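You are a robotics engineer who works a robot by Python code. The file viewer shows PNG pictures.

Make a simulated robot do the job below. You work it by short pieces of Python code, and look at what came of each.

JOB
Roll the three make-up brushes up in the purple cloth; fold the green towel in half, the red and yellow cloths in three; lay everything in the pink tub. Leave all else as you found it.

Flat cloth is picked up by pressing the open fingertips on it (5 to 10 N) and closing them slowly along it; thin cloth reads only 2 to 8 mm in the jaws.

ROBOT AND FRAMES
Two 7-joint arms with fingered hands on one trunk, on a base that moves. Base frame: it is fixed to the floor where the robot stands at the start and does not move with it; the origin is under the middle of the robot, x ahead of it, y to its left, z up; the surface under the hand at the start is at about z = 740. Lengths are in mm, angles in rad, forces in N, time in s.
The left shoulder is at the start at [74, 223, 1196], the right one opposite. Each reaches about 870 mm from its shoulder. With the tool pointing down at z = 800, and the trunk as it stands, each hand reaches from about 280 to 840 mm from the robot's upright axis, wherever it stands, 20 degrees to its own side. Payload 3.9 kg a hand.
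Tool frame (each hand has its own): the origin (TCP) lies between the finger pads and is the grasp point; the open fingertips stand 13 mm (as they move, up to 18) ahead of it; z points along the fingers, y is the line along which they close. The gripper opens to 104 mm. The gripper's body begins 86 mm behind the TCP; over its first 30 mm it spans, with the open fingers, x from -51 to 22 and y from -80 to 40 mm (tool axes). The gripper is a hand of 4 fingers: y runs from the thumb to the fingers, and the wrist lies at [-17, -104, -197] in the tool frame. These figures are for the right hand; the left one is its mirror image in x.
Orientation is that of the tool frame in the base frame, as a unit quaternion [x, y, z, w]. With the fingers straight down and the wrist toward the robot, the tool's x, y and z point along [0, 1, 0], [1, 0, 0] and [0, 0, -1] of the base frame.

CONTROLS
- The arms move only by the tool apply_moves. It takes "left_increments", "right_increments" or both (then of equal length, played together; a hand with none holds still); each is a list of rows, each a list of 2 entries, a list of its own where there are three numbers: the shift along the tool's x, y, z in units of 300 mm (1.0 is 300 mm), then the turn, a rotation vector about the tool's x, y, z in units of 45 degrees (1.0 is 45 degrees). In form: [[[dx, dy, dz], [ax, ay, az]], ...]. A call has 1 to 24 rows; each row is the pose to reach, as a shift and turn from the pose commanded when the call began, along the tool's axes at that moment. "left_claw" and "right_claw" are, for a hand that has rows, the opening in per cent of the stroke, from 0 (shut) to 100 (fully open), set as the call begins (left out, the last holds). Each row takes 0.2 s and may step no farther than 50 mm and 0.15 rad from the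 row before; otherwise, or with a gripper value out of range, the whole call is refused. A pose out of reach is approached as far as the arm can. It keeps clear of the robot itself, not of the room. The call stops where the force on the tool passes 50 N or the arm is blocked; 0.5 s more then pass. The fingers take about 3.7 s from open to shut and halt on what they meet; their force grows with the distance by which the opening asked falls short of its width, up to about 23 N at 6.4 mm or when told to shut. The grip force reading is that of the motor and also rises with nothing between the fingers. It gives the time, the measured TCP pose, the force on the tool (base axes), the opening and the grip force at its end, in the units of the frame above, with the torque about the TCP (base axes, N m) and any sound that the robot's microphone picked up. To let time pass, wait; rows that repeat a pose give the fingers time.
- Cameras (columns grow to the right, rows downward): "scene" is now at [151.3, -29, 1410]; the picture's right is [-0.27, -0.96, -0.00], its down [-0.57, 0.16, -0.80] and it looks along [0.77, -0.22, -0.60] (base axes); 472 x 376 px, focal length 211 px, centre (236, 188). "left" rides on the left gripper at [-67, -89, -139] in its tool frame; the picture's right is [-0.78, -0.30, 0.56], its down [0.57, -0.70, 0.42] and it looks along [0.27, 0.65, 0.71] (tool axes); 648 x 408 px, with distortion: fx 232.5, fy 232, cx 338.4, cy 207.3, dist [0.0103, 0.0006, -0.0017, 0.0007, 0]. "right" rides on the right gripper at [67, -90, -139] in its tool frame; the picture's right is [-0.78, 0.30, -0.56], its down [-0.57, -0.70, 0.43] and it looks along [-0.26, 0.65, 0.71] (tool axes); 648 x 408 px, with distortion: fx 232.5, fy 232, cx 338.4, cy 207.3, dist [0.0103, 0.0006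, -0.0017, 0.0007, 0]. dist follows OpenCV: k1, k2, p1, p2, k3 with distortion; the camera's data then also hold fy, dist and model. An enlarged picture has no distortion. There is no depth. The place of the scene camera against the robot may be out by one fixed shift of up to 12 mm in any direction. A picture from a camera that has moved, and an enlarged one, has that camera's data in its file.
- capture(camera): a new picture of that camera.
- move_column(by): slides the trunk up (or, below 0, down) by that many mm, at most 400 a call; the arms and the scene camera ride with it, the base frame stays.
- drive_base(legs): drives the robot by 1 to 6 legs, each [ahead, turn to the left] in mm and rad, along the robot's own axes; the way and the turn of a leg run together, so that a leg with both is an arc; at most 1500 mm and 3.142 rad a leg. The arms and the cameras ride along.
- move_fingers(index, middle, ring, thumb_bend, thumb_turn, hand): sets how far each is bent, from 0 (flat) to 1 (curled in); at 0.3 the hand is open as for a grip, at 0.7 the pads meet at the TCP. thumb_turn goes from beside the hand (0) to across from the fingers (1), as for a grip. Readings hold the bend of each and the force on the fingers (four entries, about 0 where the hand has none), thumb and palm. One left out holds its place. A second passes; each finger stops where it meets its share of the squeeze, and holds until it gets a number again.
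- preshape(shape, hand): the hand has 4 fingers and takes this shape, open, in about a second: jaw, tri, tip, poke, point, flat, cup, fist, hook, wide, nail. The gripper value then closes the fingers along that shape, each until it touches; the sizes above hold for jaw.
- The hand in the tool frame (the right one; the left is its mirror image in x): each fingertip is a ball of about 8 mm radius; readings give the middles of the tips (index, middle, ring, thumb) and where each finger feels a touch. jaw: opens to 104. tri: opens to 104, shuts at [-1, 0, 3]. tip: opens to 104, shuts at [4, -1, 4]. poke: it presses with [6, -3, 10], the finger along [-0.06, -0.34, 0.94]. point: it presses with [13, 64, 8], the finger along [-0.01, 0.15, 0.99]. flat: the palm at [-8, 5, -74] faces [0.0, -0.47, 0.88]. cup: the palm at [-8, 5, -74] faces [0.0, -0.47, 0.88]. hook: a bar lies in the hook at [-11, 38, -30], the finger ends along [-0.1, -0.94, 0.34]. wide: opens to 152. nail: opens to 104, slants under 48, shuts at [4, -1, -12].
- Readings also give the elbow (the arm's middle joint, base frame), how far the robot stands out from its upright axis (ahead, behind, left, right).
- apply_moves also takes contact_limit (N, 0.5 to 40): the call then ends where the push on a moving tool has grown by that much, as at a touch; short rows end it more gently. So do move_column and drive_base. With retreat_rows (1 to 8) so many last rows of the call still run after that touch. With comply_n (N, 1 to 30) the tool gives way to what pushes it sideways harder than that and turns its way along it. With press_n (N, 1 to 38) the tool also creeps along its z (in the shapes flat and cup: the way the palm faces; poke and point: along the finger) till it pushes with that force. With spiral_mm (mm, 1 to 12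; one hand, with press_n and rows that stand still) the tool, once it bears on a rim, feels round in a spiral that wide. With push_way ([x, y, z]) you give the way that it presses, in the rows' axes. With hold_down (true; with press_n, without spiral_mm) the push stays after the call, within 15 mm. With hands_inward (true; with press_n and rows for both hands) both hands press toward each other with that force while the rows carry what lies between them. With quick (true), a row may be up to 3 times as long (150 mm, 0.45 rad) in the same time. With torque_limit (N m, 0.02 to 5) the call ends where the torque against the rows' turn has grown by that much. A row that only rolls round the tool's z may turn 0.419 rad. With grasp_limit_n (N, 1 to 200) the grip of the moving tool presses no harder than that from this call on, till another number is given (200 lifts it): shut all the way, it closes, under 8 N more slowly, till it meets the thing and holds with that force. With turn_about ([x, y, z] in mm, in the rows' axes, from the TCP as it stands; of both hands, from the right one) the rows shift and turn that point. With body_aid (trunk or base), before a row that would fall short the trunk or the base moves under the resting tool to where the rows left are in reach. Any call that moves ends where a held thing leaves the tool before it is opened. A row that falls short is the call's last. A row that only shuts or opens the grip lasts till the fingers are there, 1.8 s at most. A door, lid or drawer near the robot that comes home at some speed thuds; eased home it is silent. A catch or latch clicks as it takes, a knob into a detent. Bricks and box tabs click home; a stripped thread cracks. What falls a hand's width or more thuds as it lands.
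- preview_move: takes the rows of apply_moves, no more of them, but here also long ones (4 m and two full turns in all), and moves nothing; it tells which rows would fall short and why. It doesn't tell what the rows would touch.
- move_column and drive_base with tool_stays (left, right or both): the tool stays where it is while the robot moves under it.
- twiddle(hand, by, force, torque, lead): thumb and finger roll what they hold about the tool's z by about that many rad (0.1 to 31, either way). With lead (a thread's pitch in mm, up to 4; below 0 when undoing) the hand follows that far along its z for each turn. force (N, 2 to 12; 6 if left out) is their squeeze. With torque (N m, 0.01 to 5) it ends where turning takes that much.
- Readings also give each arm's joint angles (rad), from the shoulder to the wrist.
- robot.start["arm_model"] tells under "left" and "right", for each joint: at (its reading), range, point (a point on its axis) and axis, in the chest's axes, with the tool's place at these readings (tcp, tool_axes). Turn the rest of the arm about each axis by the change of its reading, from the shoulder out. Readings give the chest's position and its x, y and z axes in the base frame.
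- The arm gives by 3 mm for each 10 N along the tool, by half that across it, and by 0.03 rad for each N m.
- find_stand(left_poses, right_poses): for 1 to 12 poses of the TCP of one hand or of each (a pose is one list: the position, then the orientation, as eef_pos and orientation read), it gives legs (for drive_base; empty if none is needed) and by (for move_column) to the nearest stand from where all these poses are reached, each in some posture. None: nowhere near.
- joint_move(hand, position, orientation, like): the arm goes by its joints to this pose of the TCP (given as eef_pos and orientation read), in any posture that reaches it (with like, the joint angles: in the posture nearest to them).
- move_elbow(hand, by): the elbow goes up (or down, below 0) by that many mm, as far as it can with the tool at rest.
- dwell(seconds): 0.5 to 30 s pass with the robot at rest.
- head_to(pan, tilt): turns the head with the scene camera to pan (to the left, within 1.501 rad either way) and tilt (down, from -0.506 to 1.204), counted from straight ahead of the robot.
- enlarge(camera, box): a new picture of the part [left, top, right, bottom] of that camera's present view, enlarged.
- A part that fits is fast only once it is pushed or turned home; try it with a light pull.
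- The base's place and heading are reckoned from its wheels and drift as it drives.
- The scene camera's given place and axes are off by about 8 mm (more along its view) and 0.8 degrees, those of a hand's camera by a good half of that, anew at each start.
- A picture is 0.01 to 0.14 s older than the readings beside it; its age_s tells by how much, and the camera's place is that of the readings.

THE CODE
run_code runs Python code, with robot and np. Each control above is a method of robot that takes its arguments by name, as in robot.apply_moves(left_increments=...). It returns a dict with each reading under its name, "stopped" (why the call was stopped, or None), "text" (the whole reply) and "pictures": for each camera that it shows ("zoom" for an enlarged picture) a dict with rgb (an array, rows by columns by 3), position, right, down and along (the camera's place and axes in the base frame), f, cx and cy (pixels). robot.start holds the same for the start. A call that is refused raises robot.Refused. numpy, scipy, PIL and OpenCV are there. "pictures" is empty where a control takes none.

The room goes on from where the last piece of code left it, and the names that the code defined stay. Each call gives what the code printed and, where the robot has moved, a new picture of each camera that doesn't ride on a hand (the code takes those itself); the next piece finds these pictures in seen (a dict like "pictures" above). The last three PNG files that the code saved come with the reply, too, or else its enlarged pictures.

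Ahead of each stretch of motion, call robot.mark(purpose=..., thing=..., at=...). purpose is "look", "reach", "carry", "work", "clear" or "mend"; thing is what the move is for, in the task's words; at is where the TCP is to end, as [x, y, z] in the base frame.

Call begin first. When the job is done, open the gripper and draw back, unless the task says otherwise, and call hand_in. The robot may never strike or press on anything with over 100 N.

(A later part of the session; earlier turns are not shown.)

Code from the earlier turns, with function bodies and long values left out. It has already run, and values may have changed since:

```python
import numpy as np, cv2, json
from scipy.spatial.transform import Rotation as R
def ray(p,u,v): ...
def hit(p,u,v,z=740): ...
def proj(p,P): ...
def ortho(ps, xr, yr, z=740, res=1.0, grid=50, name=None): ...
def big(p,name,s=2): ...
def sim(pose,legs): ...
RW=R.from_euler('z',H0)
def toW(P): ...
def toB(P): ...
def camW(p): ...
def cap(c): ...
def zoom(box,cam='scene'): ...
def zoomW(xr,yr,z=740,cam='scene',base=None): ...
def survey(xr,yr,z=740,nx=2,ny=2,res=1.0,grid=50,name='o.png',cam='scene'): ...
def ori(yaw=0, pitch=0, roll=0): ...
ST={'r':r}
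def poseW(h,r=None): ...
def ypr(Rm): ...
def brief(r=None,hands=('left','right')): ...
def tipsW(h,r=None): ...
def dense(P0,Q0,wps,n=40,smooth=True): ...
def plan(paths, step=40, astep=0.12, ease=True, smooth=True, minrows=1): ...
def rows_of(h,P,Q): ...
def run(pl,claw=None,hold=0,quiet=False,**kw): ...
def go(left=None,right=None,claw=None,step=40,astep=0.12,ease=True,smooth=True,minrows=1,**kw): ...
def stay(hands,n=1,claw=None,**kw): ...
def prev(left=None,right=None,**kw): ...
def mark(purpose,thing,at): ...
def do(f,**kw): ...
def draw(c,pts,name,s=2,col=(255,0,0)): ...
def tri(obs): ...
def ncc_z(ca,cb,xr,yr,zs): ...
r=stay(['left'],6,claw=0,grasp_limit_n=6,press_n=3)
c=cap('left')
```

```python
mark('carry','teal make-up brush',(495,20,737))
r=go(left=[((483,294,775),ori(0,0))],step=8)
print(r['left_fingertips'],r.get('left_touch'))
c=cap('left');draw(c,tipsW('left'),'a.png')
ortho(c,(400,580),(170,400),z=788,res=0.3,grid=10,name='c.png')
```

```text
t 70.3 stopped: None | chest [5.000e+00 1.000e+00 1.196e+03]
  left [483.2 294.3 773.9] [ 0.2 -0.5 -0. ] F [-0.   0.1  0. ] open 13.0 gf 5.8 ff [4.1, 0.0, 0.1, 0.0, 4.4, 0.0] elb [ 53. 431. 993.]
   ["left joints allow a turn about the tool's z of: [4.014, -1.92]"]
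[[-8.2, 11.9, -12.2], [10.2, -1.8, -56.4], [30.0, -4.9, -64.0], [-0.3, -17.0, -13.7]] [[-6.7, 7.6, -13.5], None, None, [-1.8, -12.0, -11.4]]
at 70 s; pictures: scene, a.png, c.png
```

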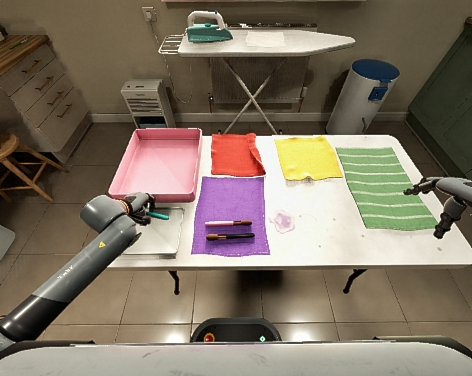

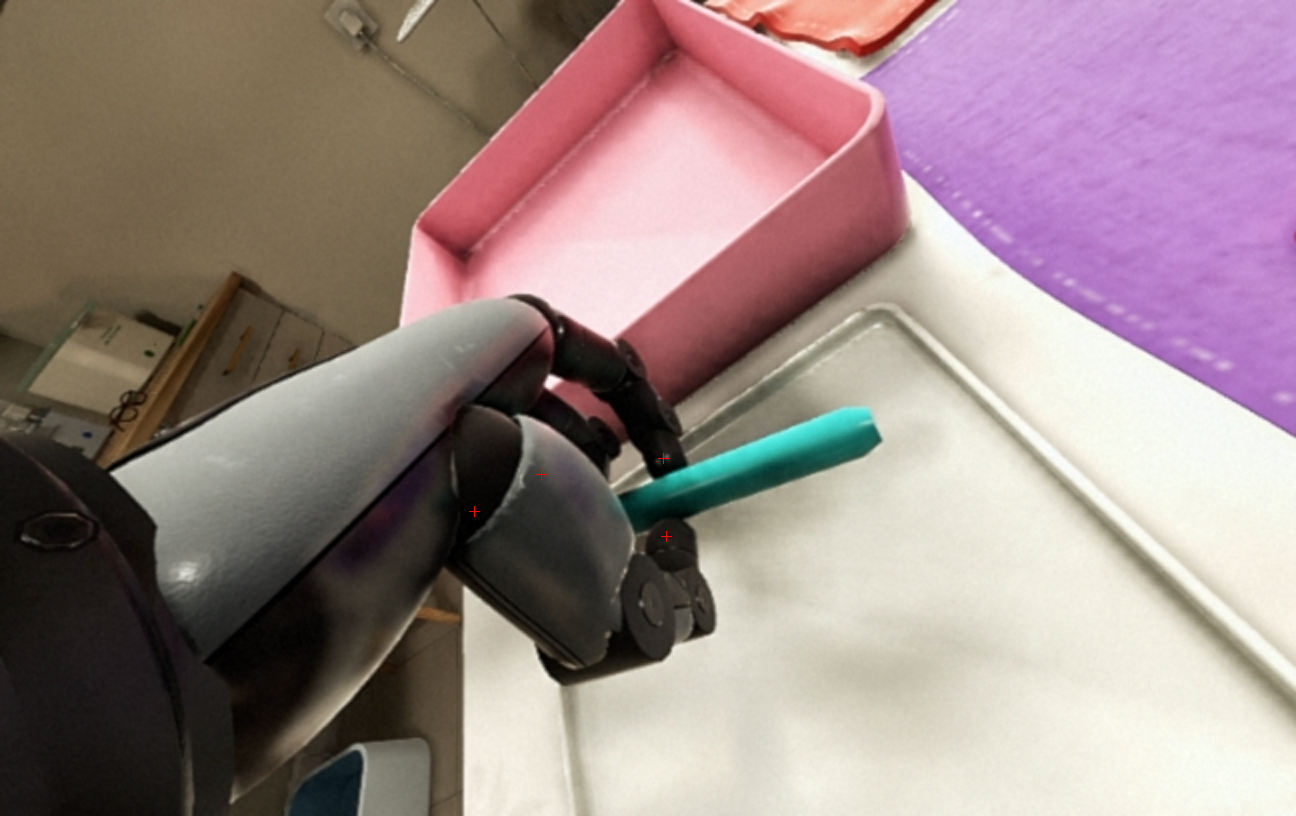

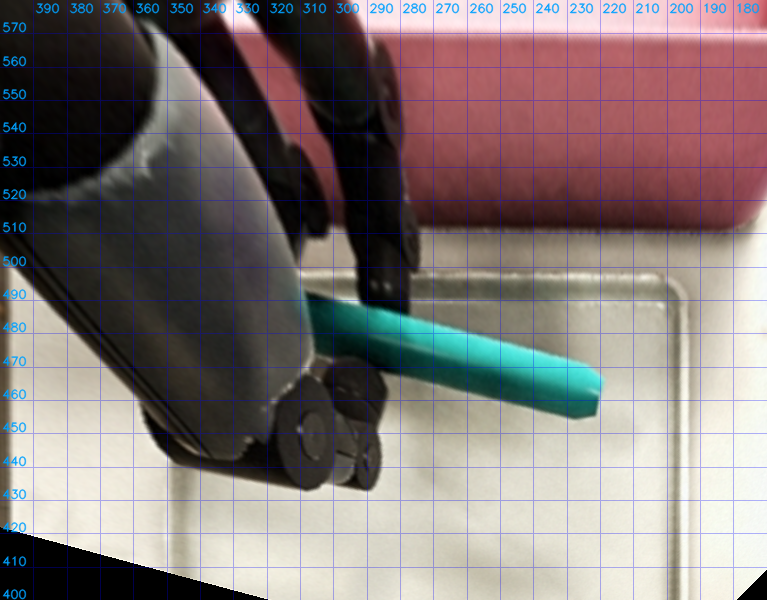

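```python
Q=ori(15,-13); off=np.array([-3,-2,-13.5])
tgt=np.array([496,20,752.])-Q.apply(off); print(tgt)
r=go(left=[((478,265,782),ori(2,0)),((474,170,790),ori(8,-5)),(tgt+[-2,25,35],Q),(tgt+[0,0,14],Q)],step=26)
r=go(left=[(tgt+[0,0,-2],Q)],step=4,ease=False,contact_limit=1.5)
print(tipsW('left').round(1),r.get('left_touch'))
c=cap('left');draw(c,tipsW('left'),'a.png')
ortho(c,(380,580),(-120,160),z=751,res=0.4,grid=20,name='c.png')
```

```text
[494.17251984  22.61615671 738.39610202]
t 73.2 stopped: None | chest [5.000e+00 1.000e+00 1.196e+03]
  left [494.3  22.2 752.7] [ 14.8 -12.5  -0. ] F [ 0.3  0.1 -0.1] open 11.8 gf 6.0 ff [4.8, 0.0, 0.1, 0.0, 5.1, 0.0] elb [186. 266. 929.]
   ["left joints allow a turn about the tool's z of: [3.142, -0.873]"]
t 74.8 stopped: stopped in row 5 (left hand): the force on the tool changed by as much as was asked; the commanded pose now lies on the row's line, as far along as the tool got | chest [5.000e+00 1.000e+00 1.196e+03]
  left [494.6  21.8 742.3] [ 15.2 -13.2   0.1] F [ 0.1  0.2 -0.2] open 11.7 gf 6.2 ff [4.9, 0.1, 0.1, 0.0, 5.2, 0.0] elb [185. 264. 929.]
   ["left joints allow a turn about the tool's z of: [2.967, -0.873]", "stopped in row 5 (left hand): the force on the tool changed by as much as was asked; the commanded pose now lies on the row's line, as far along as the tool got"]
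[[510.7  17.6 751.4]
 [502.7  34.5 797.6]
 [497.2  53.8 805.2]
 [481.6  19.6 758.9]] [[-6.8, 7.6, -13.9], None, None, [-1.0, -11.0, -12.3]]
at 75 s; pictures: scene, a.png, c.png
```

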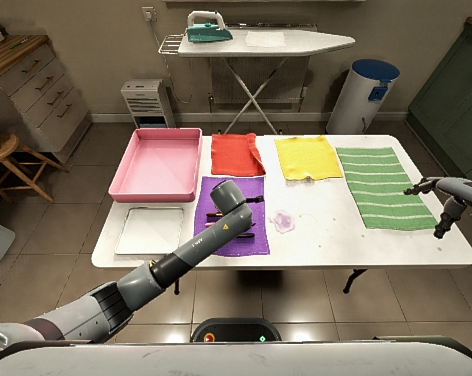

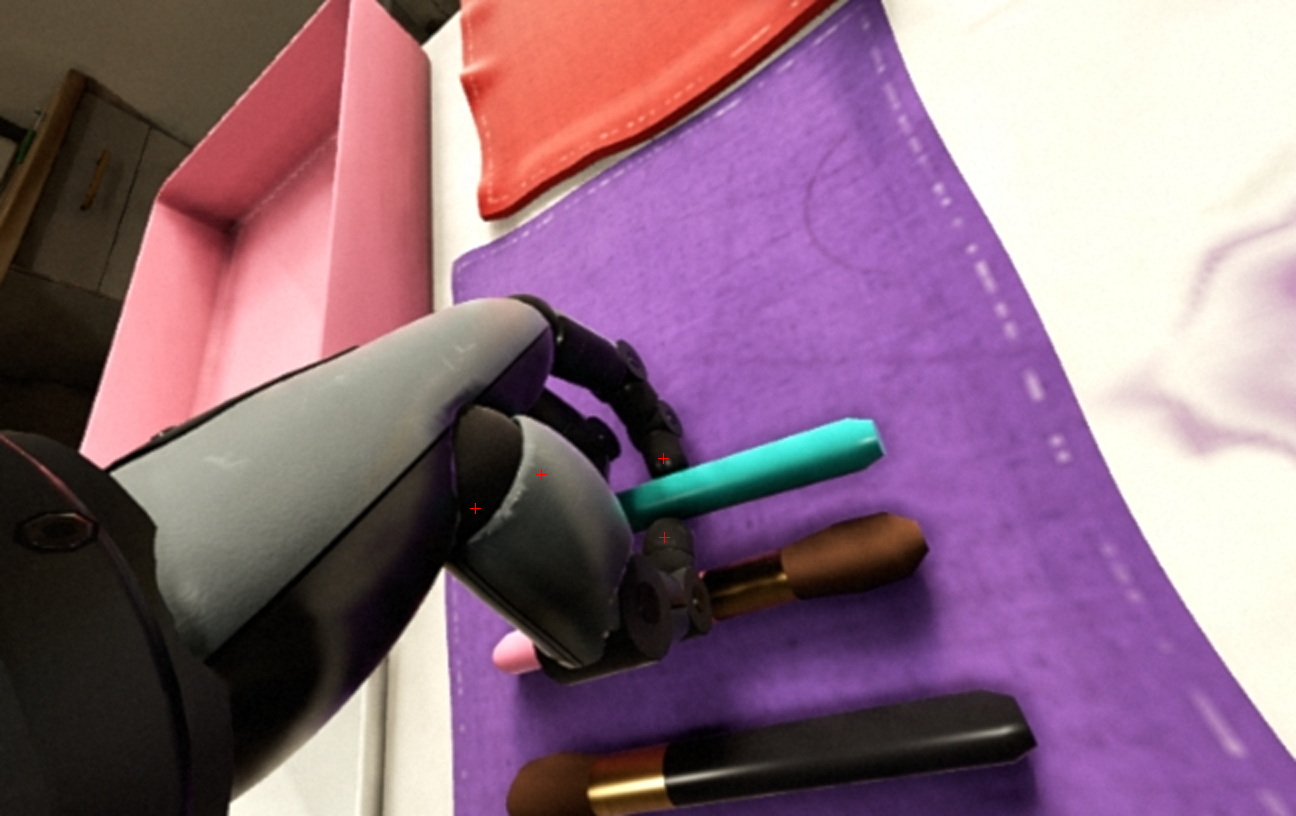

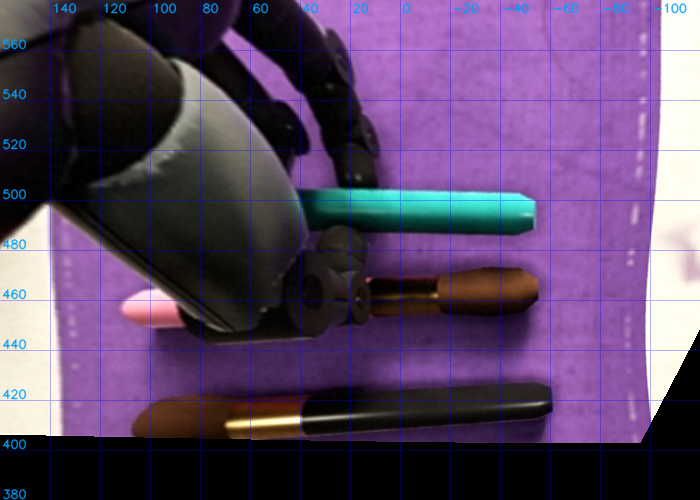

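```python
mark('clear','teal make-up brush',(450,80,815))
P,Q=poseW('left')
r=go(left=[(P+[0,0,0.5],Q)],claw=25,hold=3)
r=go(left=[(P+[0,0,30],Q),((455,90,812),ori(4,-3,-4))],step=25)
r=do('preshape',shape='jaw',hand='left'); brief()
raw,ps=survey((300,700),(-150,200),nx=2,ny=2,res=0.6,grid=20,z=750)
c=cap('left');draw(c,tipsW('left'),'a.png')
ortho(c,(320,560),(-120,160),z=750,res=0.4,grid=20,name='c.png')
prev(left=[((375,112,800),ori(0,0,-6)),((375,112,752),ori(0,0,-6)),((520,112,770),ori(0,-35,-6)),((520,112,770),ori(0,-65,-6)),((600,112,770),ori(0,-50,-6))],
     right=[((375,-70,800),ori(0,0,6)),((375,-70,752),ori(0,0,6)),((520,-70,770),ori(0,-35,6)),((520,-70,770),ori(0,-65,6)),((600,-70,770),ori(0,-50,6))])
```

```text
t 76.5 stopped: None | chest [5.000e+00 1.000e+00 1.196e+03]
  left [494.4  23.  743.1] [ 15.3 -13.1   0. ] F [-0.1  0.2  0.2] open 24.8 gf 0.1 ff [0.0, 0.1, 0.0, 0.0, 0.0, 0.1] elb [185. 264. 929.]
   ["left joints allow a turn about the tool's z of: [2.967, -0.873]"]
t 78.1 stopped: None | chest [5.000e+00 1.000e+00 1.196e+03]
  left [454.7  90.4 811.5] [ 3.8 -2.8 -4.1] F [0.2 0.3 0. ] open 24.8 gf 0.1 ff [0.0, 0.1, 0.1, 0.0, 0.0, 0.1] elb [117. 355. 940.]
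   ["left joints allow a turn about the tool's z of: [4.538, -1.047]"]
t 79.0 stopped: None | chest [5.000e+00 1.000e+00 1.196e+03]
  left [454.9  90.  811.1] [ 3.8 -2.9 -4.1] F [0.1 0.  0.2] open 93.7 gf 0.0 ff [0.1, 0.1, 0.0, 0.0, 0.0, 0.1] elb [118. 354. 940.]
  right [ 393.3 -466.5  951.5] [-0.2  0.1  0.1] F [-0.4 -0.1  0.4] open 103.7 gf 0.0 ff [0.1, 0.0, 0.0, 0.0, 0.1, 0.0] elb [ -60. -462. 1097.]
right hand would fall short: row 1, 2, 3, 4, 5 (row 1: joint 1, 2 at its end (1 is at the shoulder); short by 118.0 mm and 0.017 rad; another posture of the arm reaches the last pose; with body_aid the robot looks for a place from which the rows are in reach)
left fingertips at the last pose, as now bent (base frame): [[1228.0, -397.0, 728.0], [1250.0, -400.0, 723.0], [1274.0, -404.0, 725.0], [1258.0, -329.0, 814.0]]
right fingertips at the last pose, as now bent (base frame): [[1080.0, -384.0, 725.0], [1058.0, -381.0, 721.0], [1034.0, -381.0, 721.0], [1068.0, -306.0, 815.0]]
at 79 s; pictures: scene, o.png, a.png, c.png
```

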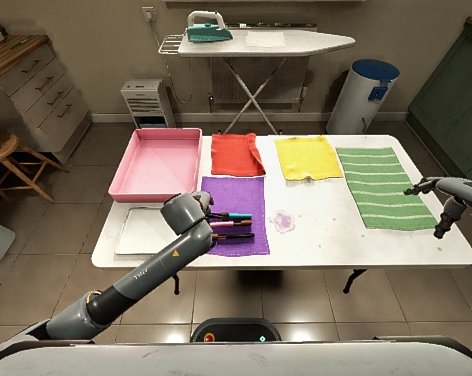

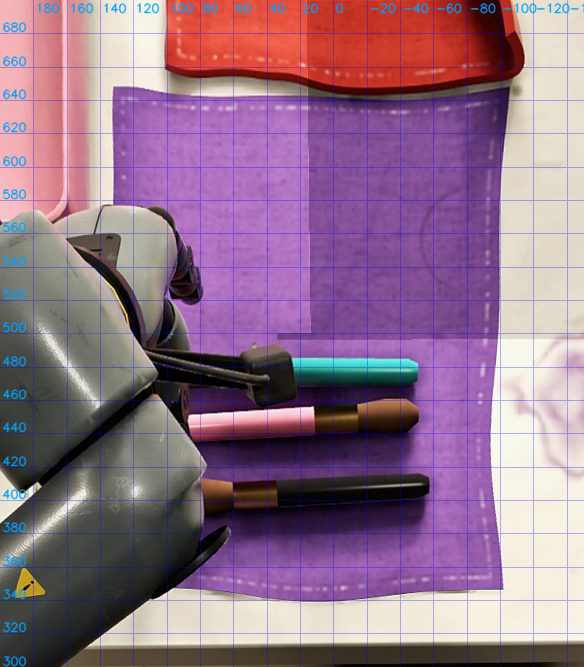

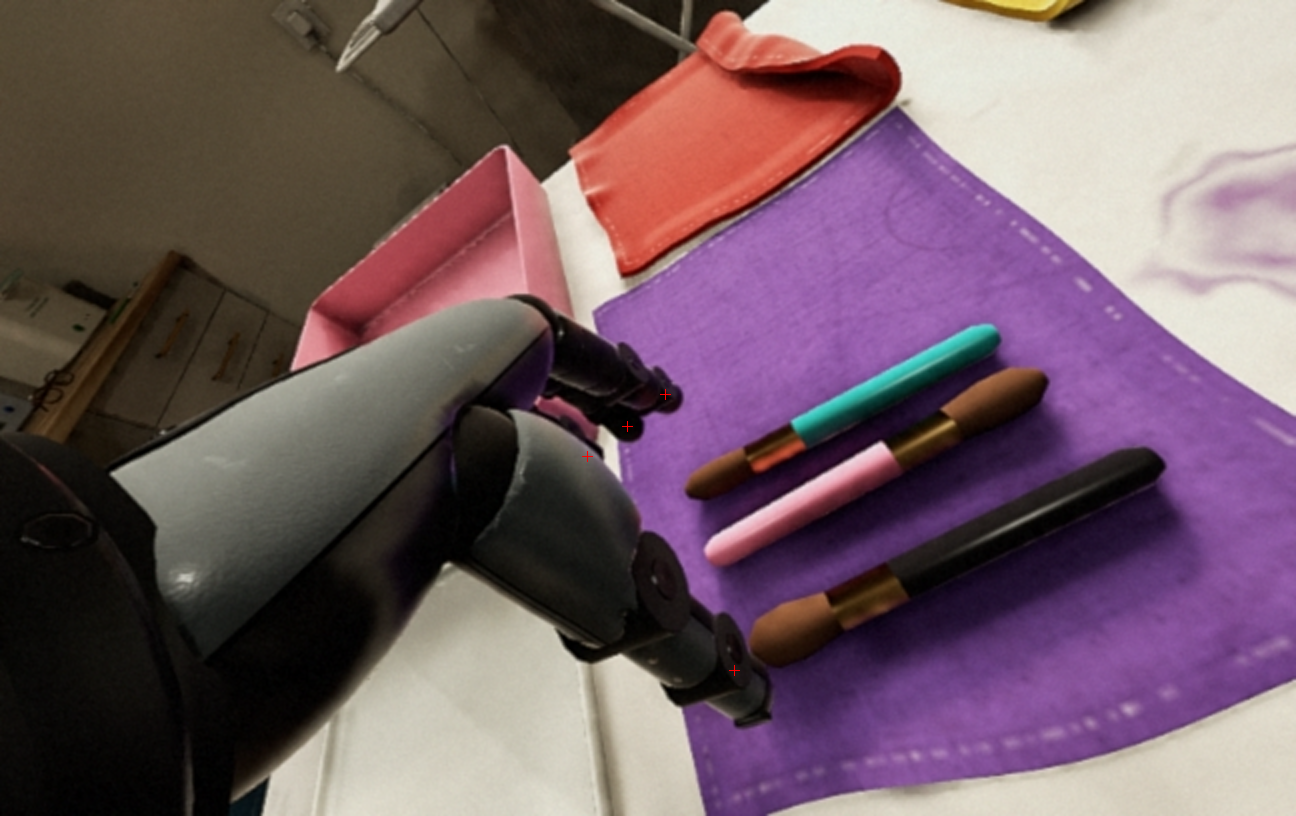

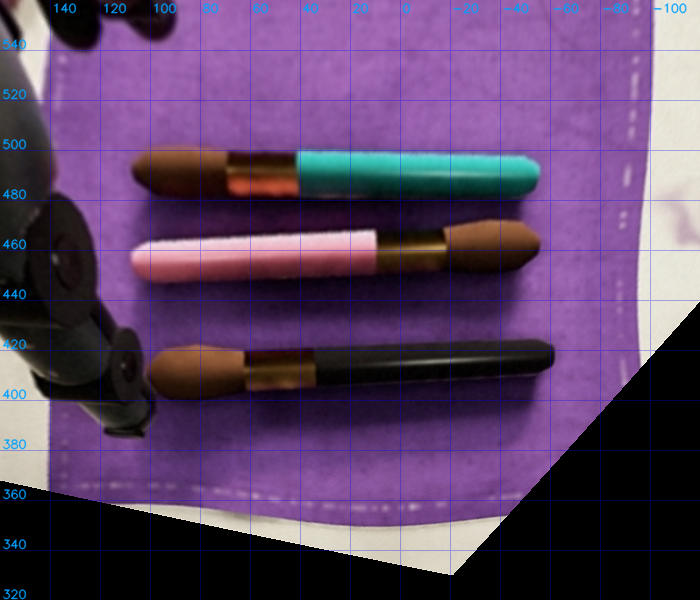

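```python
from scipy.optimize import least_squares
AM=robot.start['arm_model']
def fk(h,q):
    m=AM[h]; Rm=np.eye(3); t=np.zeros(3); pts=[];axs=[]
    for i in range(7):
        p_=np.array(m['point'][i]);a=np.array(m['axis'][i]);a=a/np.linalg.norm(a)
        pts.append(Rm@p_+t);axs.append(Rm@a)
        Ri=R.from_rotvec(a*(q[i]-m['at'][i])).as_matrix()
        t=Rm@(p_-Ri@p_)+t; Rm=Rm@Ri
    return Rm@np.array(m['tcp'])+t, R.from_matrix(Rm@np.array(m['tool_axes']).T), np.array(pts),np.array(axs)
def chestW(r=None):
    r=r or ST['r']; return toW(r['chest position']), RW.inv()*R.from_matrix(np.array(r['chest axes']).T)
def ik(h,P,Q,q0,ch=None,wreg=1.0,margin=0.08):
    cp,cr=ch or chestW(); Pc=cr.inv().apply(np.array(P)-cp); Qc=cr.inv()*Q
    rg=np.array(AM[h]['range']); lo=rg[:,0]+margin;hi=rg[:,1]-margin
    def f(q):
        p_,r_,_,_=fk(h,q); return np.r_[p_-Pc,300*(r_*Qc.inv()).as_rotvec(),wreg*(q-q0)]
    s=least_squares(f,np.clip(q0,lo+1e-3,hi-1e-3),bounds=(lo,hi))
    e=np.linalg.norm(s.fun[:6]); pts=fk(h,s.x)[2]
    return s.x,e,cr.apply(pts)+cp
for h in('left','right'):
    p_,r_,pts,axs=fk(h,ST['r'][h+'_joint angles']); cp,cr=chestW(); print(h,(cr.apply(p_)+cp).round(1),poseW(h)[0].round(1),ST['r'][h+'_joint angles'])
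    print(fk(h,np.zeros(7))[3].round(2).tolist())
ql=np.array(ST['r']['left_joint angles'])
for P,Q in [((375,112,752),ori(0,0,-6)),((520,112,770),ori(0,-35,-6)),((520,112,770),ori(0,-65,-6)),((600,112,770),ori(0,-50,-6)),((600,112,780),ori(0,28,0))]:
    ql,e,pts=ik('left',P,Q,ql); print(ql.round(2),round(e,1),pts[3].round(),pts[5].round())
```

```text
left [455.2  90.  811.2] [454.9  90.  811.1] [0.077, 0.541, -0.81, 2.159, -0.051, -1.417, 1.056]
[[0.0, -0.96, -0.3], [1.0, 0.0, 0.0], [-0.0, 0.0, 1.0], [0.0, -1.0, 0.0], [-0.0, 0.0, 1.0], [0.0, -1.0, 0.0], [-0.0, 0.0, 1.0]]
right [ 392.9 -466.5  951.3] [ 393.3 -466.5  951.5] [-0.737, 1.007, 0.62, 2.346, 1.091, -1.091, 0.225]
[[0.0, -0.96, 0.3], [-1.0, -0.0, -0.0], [-0.0, -0.0, -1.0], [0.0, -1.0, 0.0], [-0.0, -0.0, -1.0], [0.0, -1.0, 0.0], [-0.0, -0.0, -1.0]]
[-0.23  0.71 -0.87  2.21 -0.28 -1.09  1.14] 0.0 [ 26. 393. 964.] [271. 149. 946.]
[ 0.46  0.4  -0.6   1.58  0.65 -1.63  0.7 ] 0.0 [234. 309. 965.] [547. 152. 988.]
[ 0.86  0.2  -0.59  0.8   0.95 -1.85  0.47] 0.0 [ 322.  229. 1028.] [654. 147. 945.]
[ 1.05  0.16 -0.66  0.51  0.95 -1.55  0.36] 0.0 [ 350.  201. 1072.] [683. 150. 974.]
[ 0.09  0.38 -0.69  1.61 -0.7  -0.72  1.25] 0.0 [125. 312. 923.] [415. 129. 905.]
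at 79 s; pictures: none, as the robot has not moved
```

```python
qr0=np.array(ST['r']['right_joint angles'])
Pt,Qt=(385,-85,840),ori(0,0,6)
qr,e,pts=ik('right',Pt,Qt,np.array([-0.1,0.6,-0.8,2.2,-0.1,-1.3,1.1])); print(qr.round(2),e,pts[3].round())
cp,cr=chestW()
for t in np.linspace(0,1,7):
    p_,r_,pts,_=fk('right',qr0+(qr-qr0)*t); print((cr.apply(p_)+cp).round(),ypr(cr*r_),(cr.apply(pts[3])+cp).round())
def jm(h,P,Q,like=None):
    kw=dict(hand=h,position=[float(v) for v in toB(P)],orientation=[float(v) for v in (RW*Q).as_quat()])
    if like is not None: kw['like']=[float(v) for v in like]
    r=do('joint_move',**kw); brief(r,(h,)); print(r[h+'_joint angles']); return r
```

```text
[-0.12  0.64 -0.87  2.41 -0.2  -1.4   1.06] 0.001193023752110419 [  59. -376.  950.]
[ 393. -466.  951.] [-0.1  0.   0.1] [ -60. -463. 1097.]
[ 393. -427.  897.] [-3.1 -4.5  1.8] [ -47. -454. 1065.]
[ 396. -372.  855.] [-4.6 -7.5  2.6] [ -30. -442. 1035.]
[ 400. -307.  828.] [-4.9 -8.7  3. ] [ -10. -428. 1008.]
[ 401. -235.  817.] [-4.1 -7.8  3.4] [  11. -412.  985.]
[ 397. -160.  821.] [-2.4 -4.9  4.3] [  35. -394.  965.]
[385. -85. 840.] [ 0. -0.  6.] [  59. -376.  950.]
at 79 s; pictures: none, as the robot has not moved
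```

```python
mark('reach','near hem of the purple cloth',(380,-82,753))
r=jm('right',Pt,Qt,qr)
QL,QR=ori(0,-1,-5),ori(0,-1,5)
r=go(left=[((410,112,808),QL),((381,118,778),QL)],right=[((382,-83,810),QR),((379,-82,778),QR)],claw=24,step=10,hold=3)
cl=cap('left');cr_=cap('right')
draw(cr_,tipsW('right'),'a.png')
A=ortho(cl,(320,520),(-130,170),z=742,res=0.5,grid=20,name='b.png');B=ortho(cr_,(320,520),(-130,170),z=742,res=0.5,grid=20,name='c.png')
print(tipsW('left').round(1),tipsW('right').round(1))
```

```text
t 81.9 stopped: None | chest [5.000e+00 1.000e+00 1.196e+03]
  right [385.2 -84.9 840.3] [-0.2 -0.   6. ] F [-0.2 -0.1  0.6] open 103.7 gf 0.1 ff [0.0, 0.0, 0.0, 0.0, 0.1, 0.0] elb [  53. -369.  947.]
[-0.138, 0.609, -0.853, 2.403, -0.206, -1.396, 1.03]
t 84.8 stopped: None | chest [5.000e+00 1.000e+00 1.196e+03]
  left [380.6 117.8 778.9] [ 0.2 -1.1 -5.2] F [0.2 0.2 0.2] open 25.9 gf 0.2 ff [0.1, 0.0, 0.1, 0.0, 0.1, 0.0] elb [ 30. 393. 963.]
  right [378.6 -82.  777.6] [ 0.4 -1.1  5. ] F [-0.2 -0.2  0.6] open 23.9 gf 0.1 ff [0.0, 0.0, 0.0, 0.1, 0.0, 0.0] elb [  40. -366.  947.]
   ["left joints allow a turn about the tool's z of: [5.585, -0.873]", "right joints allow a turn about the tool's z of: [0.873, -5.76]"]
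[[400.7 107.9 775. ]
 [401.  128.4 774.9]
 [400.4 148.1 776.2]
 [360.2 117.6 777.8]] [[ 397.5  -72.   774.2]
 [ 398.7  -92.1  771.9]
 [ 398.7 -112.9  773.7]
 [ 357.1  -81.3  774.8]]
at 85 s; pictures: scene, a.png, b.png, c.png
```

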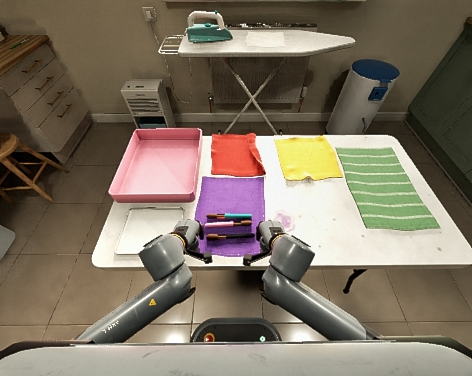

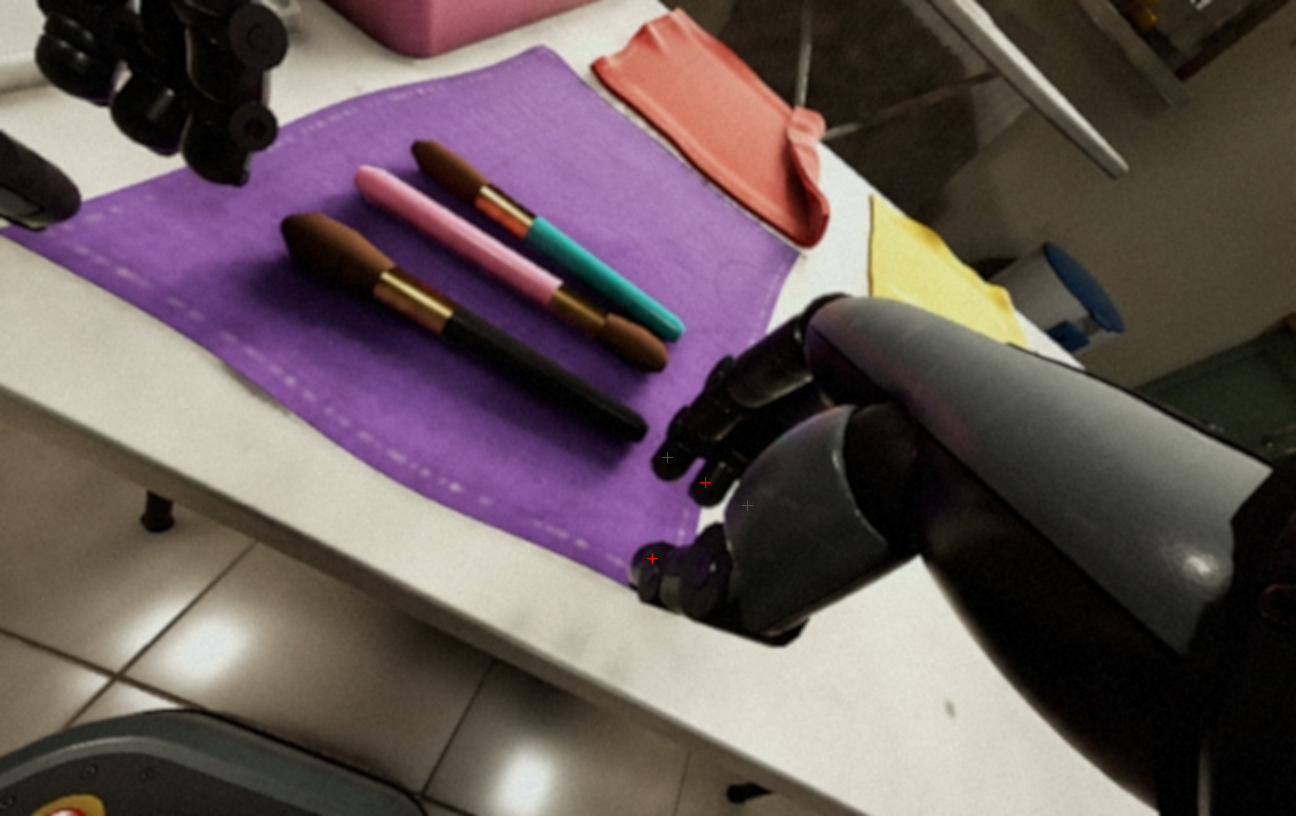

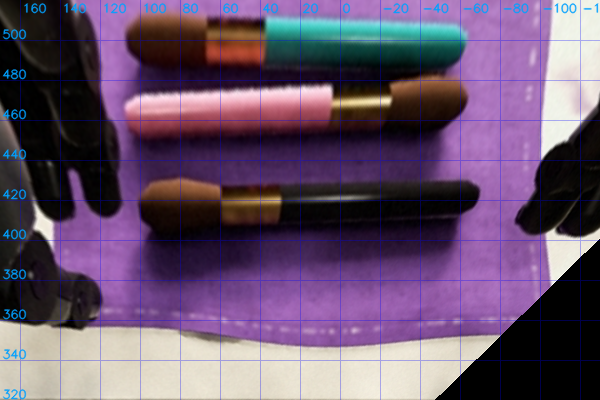

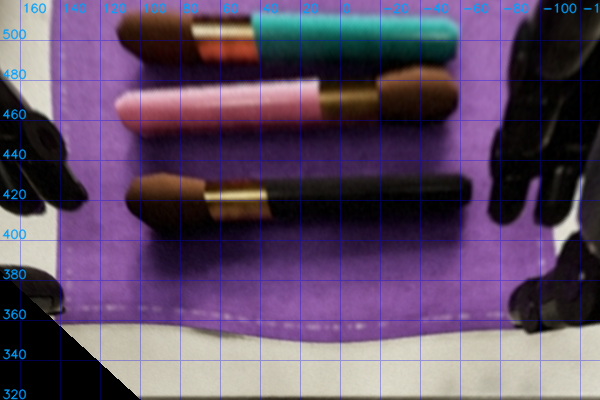

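```python
r=go(left=[((383,119,756),QL)],right=[((383.5,-81,757),QR)],step=9)
r=stay(['left','right'],4,press_n=6)
print(tipsW('left').round(1),tipsW('right').round(1))
r=stay(['left','right'],8,claw=0,press_n=6,grasp_limit_n=15)
print(tipsW('left').round(1),tipsW('right').round(1))
cl=cap('left');cr_=cap('right')
big(cl,'a.png');big(cr_,'b.png')
big(zoomW((320,520),(-130,170)),'c.png')
```

```text
t 86.1 stopped: None | chest [5.000e+00 1.000e+00 1.196e+03]
  left [382.5 119.1 755.5] [-0.2 -1.2 -5.2] F [0.1 0.4 0. ] open 25.6 gf 0.0 ff [0.0, 0.1, 0.0, 0.0, 0.0, 0.1] elb [ 31. 393. 963.]
  right [383.5 -81.2 757.5] [-0.2 -1.2  5. ] F [-0.3 -0.3  0.1] open 23.9 gf 0.1 ff [0.0, 0.0, 0.0, 0.1, 0.0, 0.0] elb [  40. -361.  943.]
   ["left joints allow a turn about the tool's z of: [5.585, -0.873]", "right joints allow a turn about the tool's z of: [0.873, -5.76]"]
t 87.4 stopped: None | chest [4.000e+00 1.000e+00 1.196e+03]
  left [383.7 118.4 751.9] [-0.4 -0.6 -4.7] F [0.5 0.8 6.2] open 25.4 gf 0.2 ff [0.0, 0.3, 0.0, 0.0, 0.0, 0.0] elb [ 32. 390. 962.]
  right [384.7 -80.9 751.2] [-0.1 -0.6  5. ] F [ 0.3 -1.   4.9] open 24.1 gf 0.0 ff [0.0, 0.1, 0.0, 0.0, 0.0, 0.1] elb [  39. -360.  943.]
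   ["left joints allow a turn about the tool's z of: [5.585, -0.873]", "right joints allow a turn about the tool's z of: [0.873, -5.76]"]
[[402.3 109.  748.5]
 [403.2 129.2 747.8]
 [403.8 148.6 749.6]
 [362.5 118.3 748.9]] [[ 403.6  -71.1  747.9]
 [ 403.7  -92.1  746.7]
 [ 404.5 -112.1  747.4]
 [ 363.1  -80.1  748.2]]
t 90.7 stopped: None | chest [4.000e+00 1.000e+00 1.196e+03]
  left [383.2 117.6 752.9] [-0.3 -0.8 -4.9] F [-0.  -0.6  6.2] open 0.0 gf 15.2 ff [0.0, 0.0, 0.1, 0.0, 0.0, 0.1] elb [ 32. 390. 961.]
  right [384.  -79.7 751.3] [-0.1 -0.7  5.1] F [1.2 0.8 5.7] open 0.0 gf 14.9 ff [0.0, 0.0, 0.0, 0.0, 0.0, 0.0] elb [  39. -360.  943.]
   ["left joints allow a turn about the tool's z of: [5.585, -0.873]", "right joints allow a turn about the tool's z of: [0.873, -5.76]"]
[[386.  110.7 749.6]
 [389.6 128.9 747.7]
 [384.1 146.  749.7]
 [377.5 117.9 750.9]] [[ 388.1  -72.5  748.3]
 [ 384.1  -89.9  747.8]
 [ 384.4 -109.1  748.5]
 [ 380.5  -80.1  748. ]]
at 91 s; pictures: scene, a.png, b.png, c.png
```

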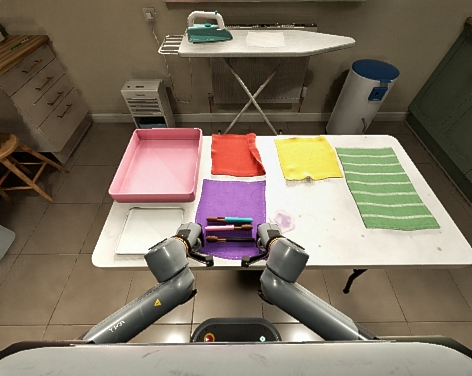

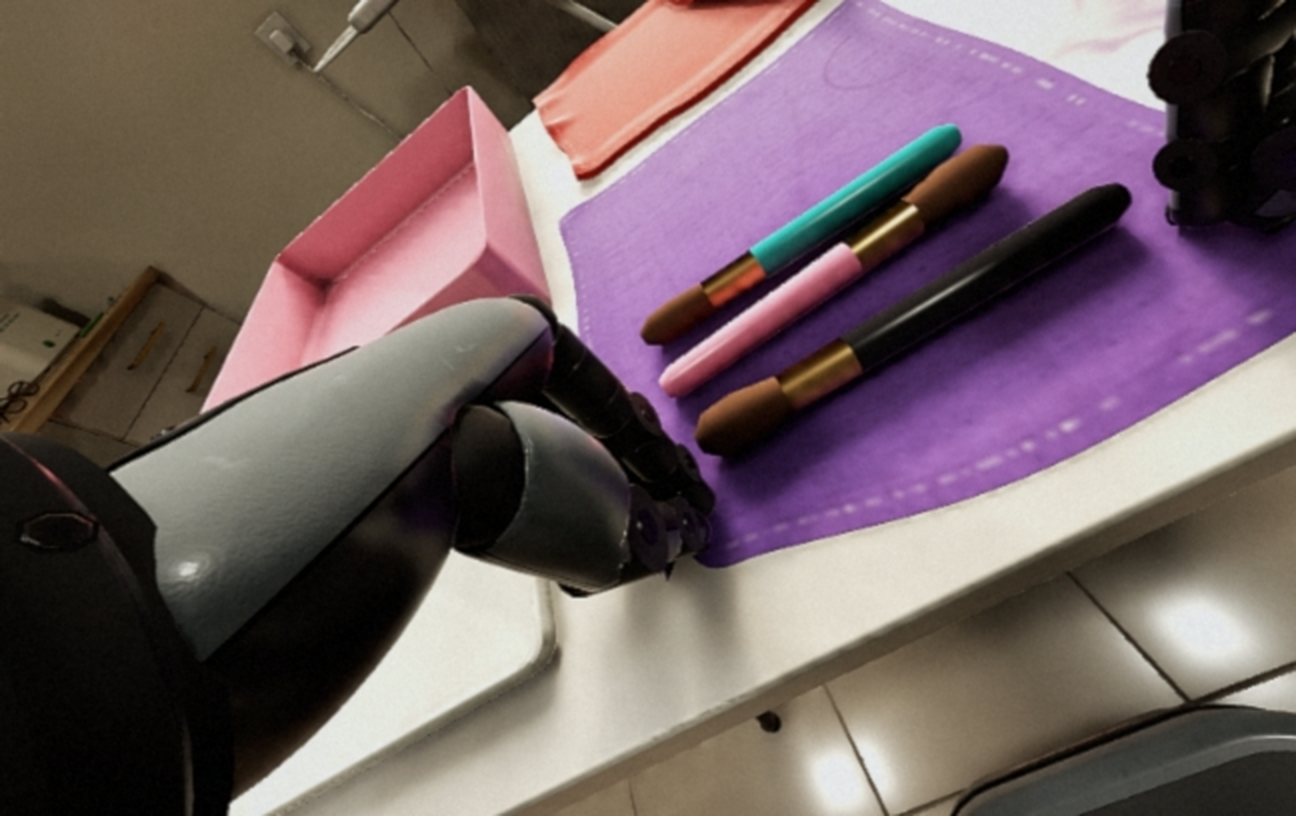

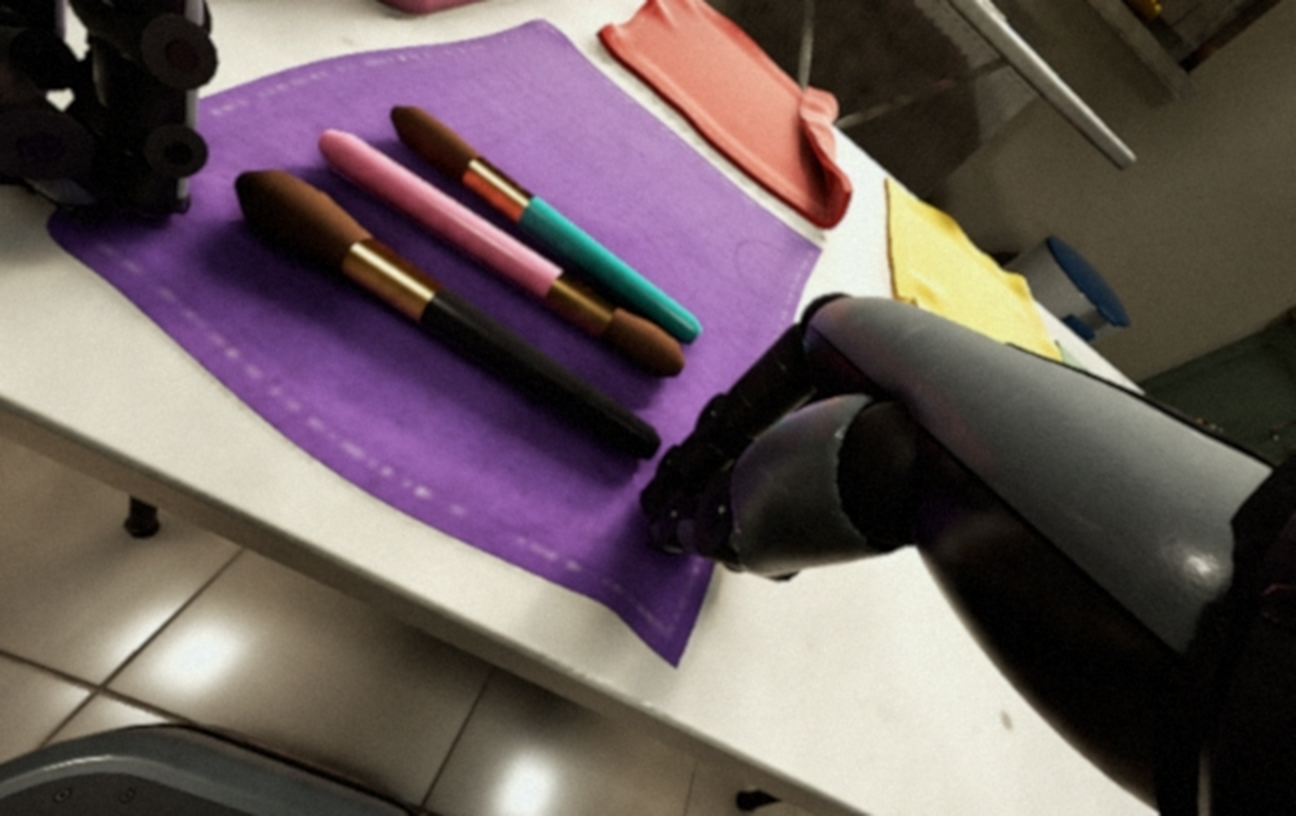

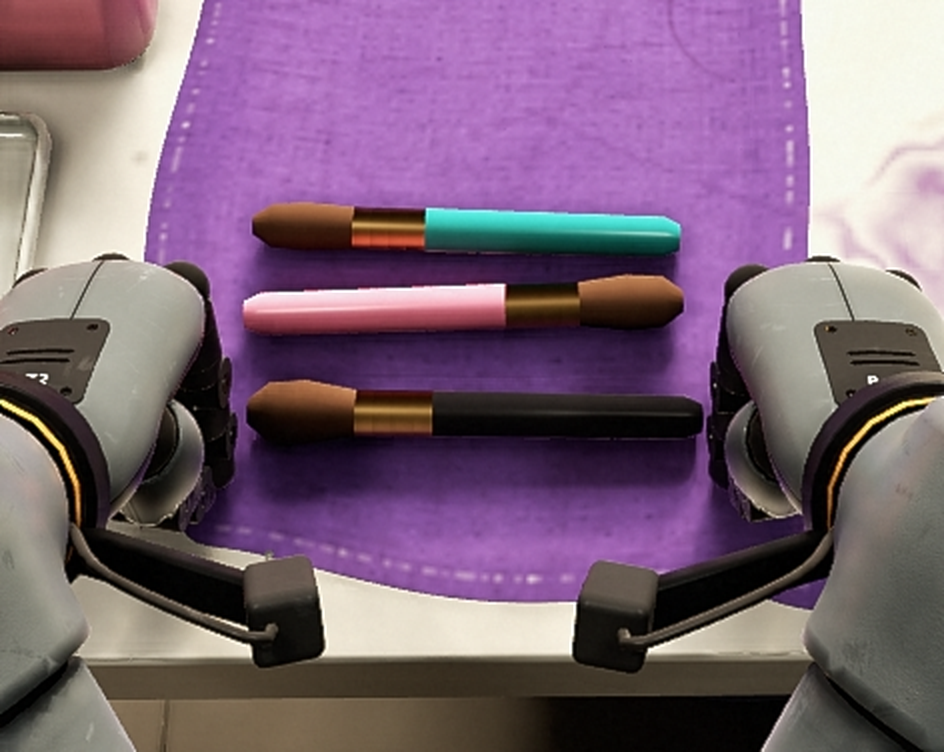

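```python
mark('work','near hem of the purple cloth',(385,118,772))
r=go(left=[((385,118,772),QL)],right=[((386,-80,772),QR)],step=6)
print(tipsW('left').round(1),tipsW('right').round(1))
cl=cap('left');cr_=cap('right')
big(cl,'a.png');big(cr_,'b.png')
big(zoomW((320,520),(-130,170)),'c.png')
```

```text
t 92.2 stopped: None | chest [5.000e+00 1.000e+00 1.196e+03]
  left [384.2 118.9 768.6] [ 0.1 -1.1 -5. ] F [0.2 0.2 0.1] open 0.0 gf 15.7 ff [0.0, 0.0, 0.0, 0.1, 0.1, 0.1] elb [ 32. 392. 962.]
  right [385.6 -80.9 769.5] [-0.2 -1.   5. ] F [ 0.1 -0.1  0.1] open 0.0 gf 2.7 ff [0.1, 0.0, 0.2, 0.0, 0.0, 0.0] elb [  42. -361.  943.]
   ["left joints allow a turn about the tool's z of: [5.585, -0.873]", "right joints allow a turn about the tool's z of: [0.873, -5.76]"]
[[387.  112.  765.3]
 [390.5 130.2 763.4]
 [384.9 147.4 765.3]
 [379.2 118.9 766.3]] [[ 391.5  -73.7  764.8]
 [ 389.9  -91.1  764.4]
 [ 389.3 -111.2  767. ]
 [ 379.   -80.6  766.9]]
at 94 s; pictures: scene, a.png, b.png, c.png
```

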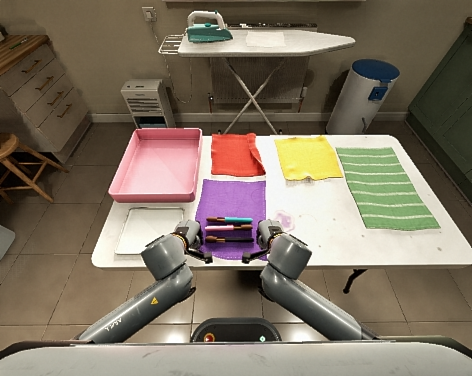

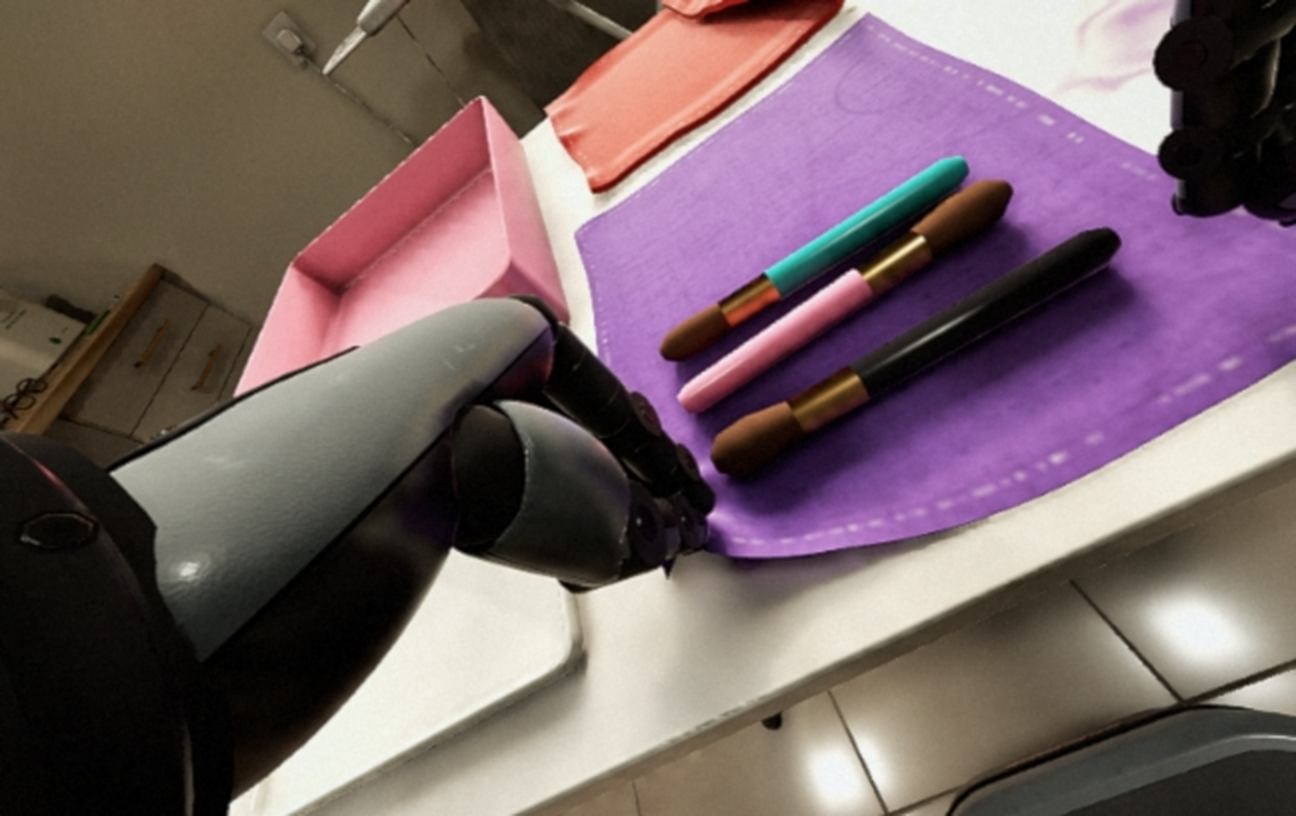

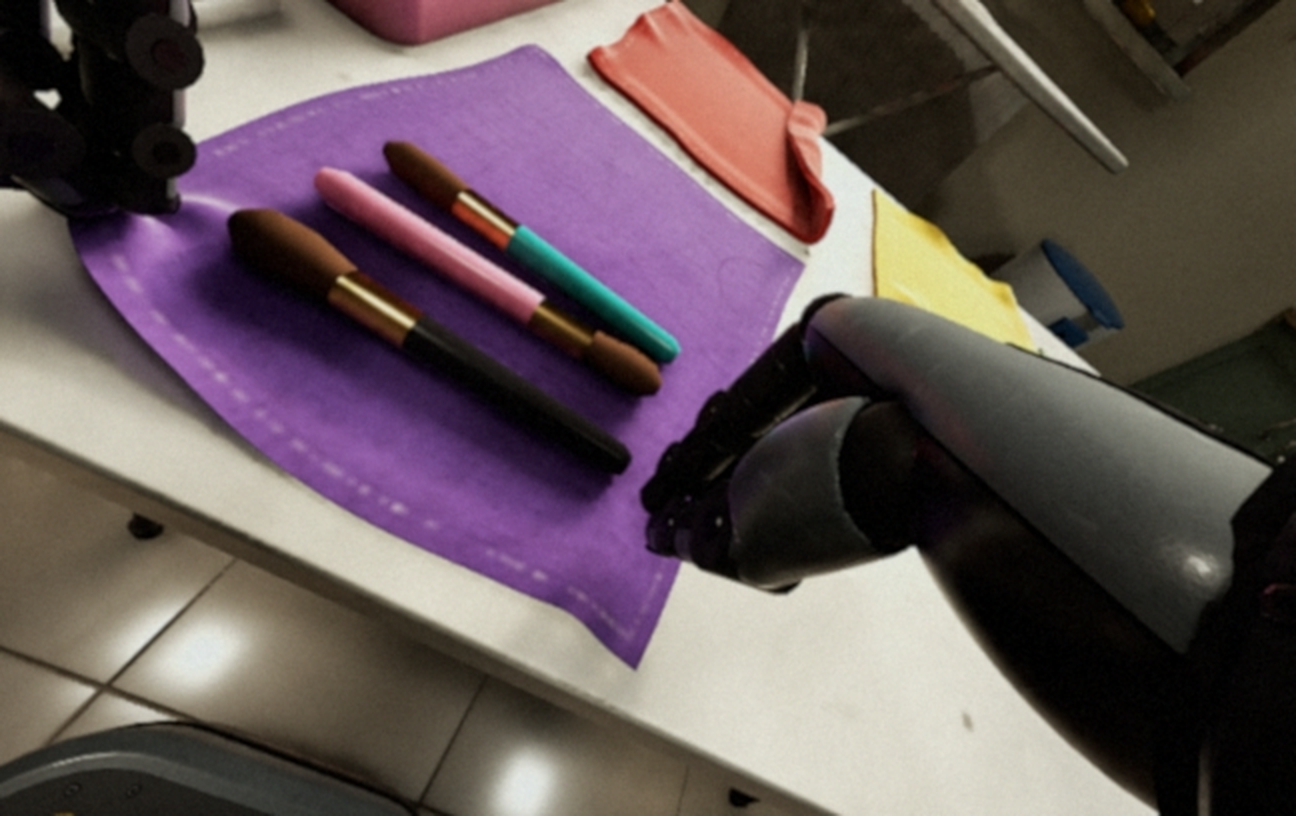

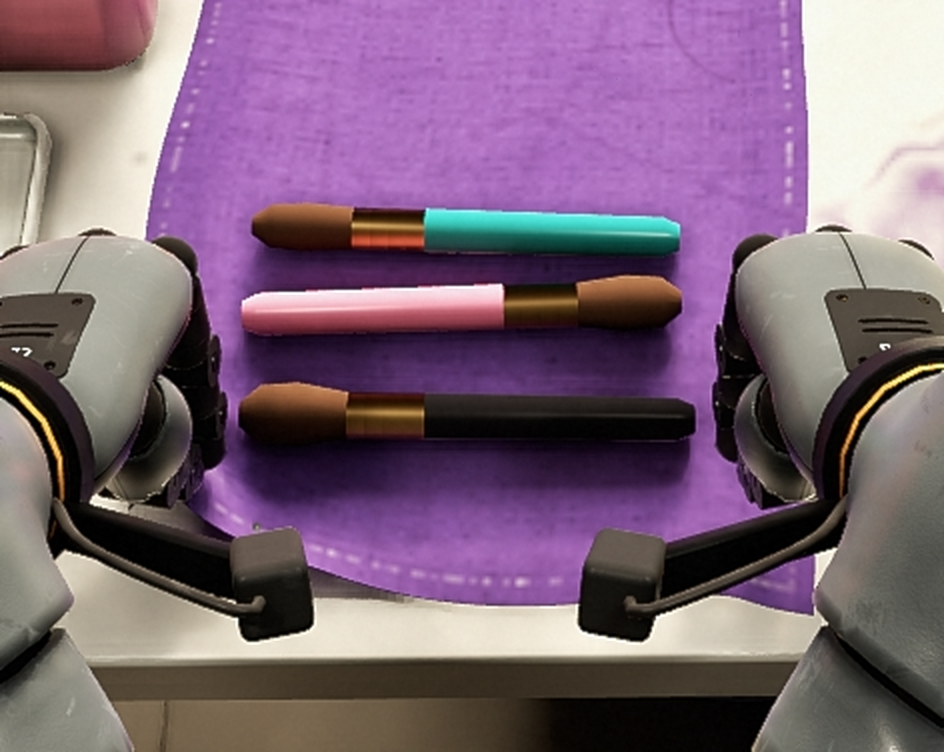

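```python
B=ortho(cr_,(300,520),(-130,170),z=742,res=0.35,grid=20,name='c.png')
A=ortho(cl,(300,520),(-130,170),z=742,res=0.35,grid=20,name='b.png')
```

```text
at 94 s; pictures: c.png, b.png
```

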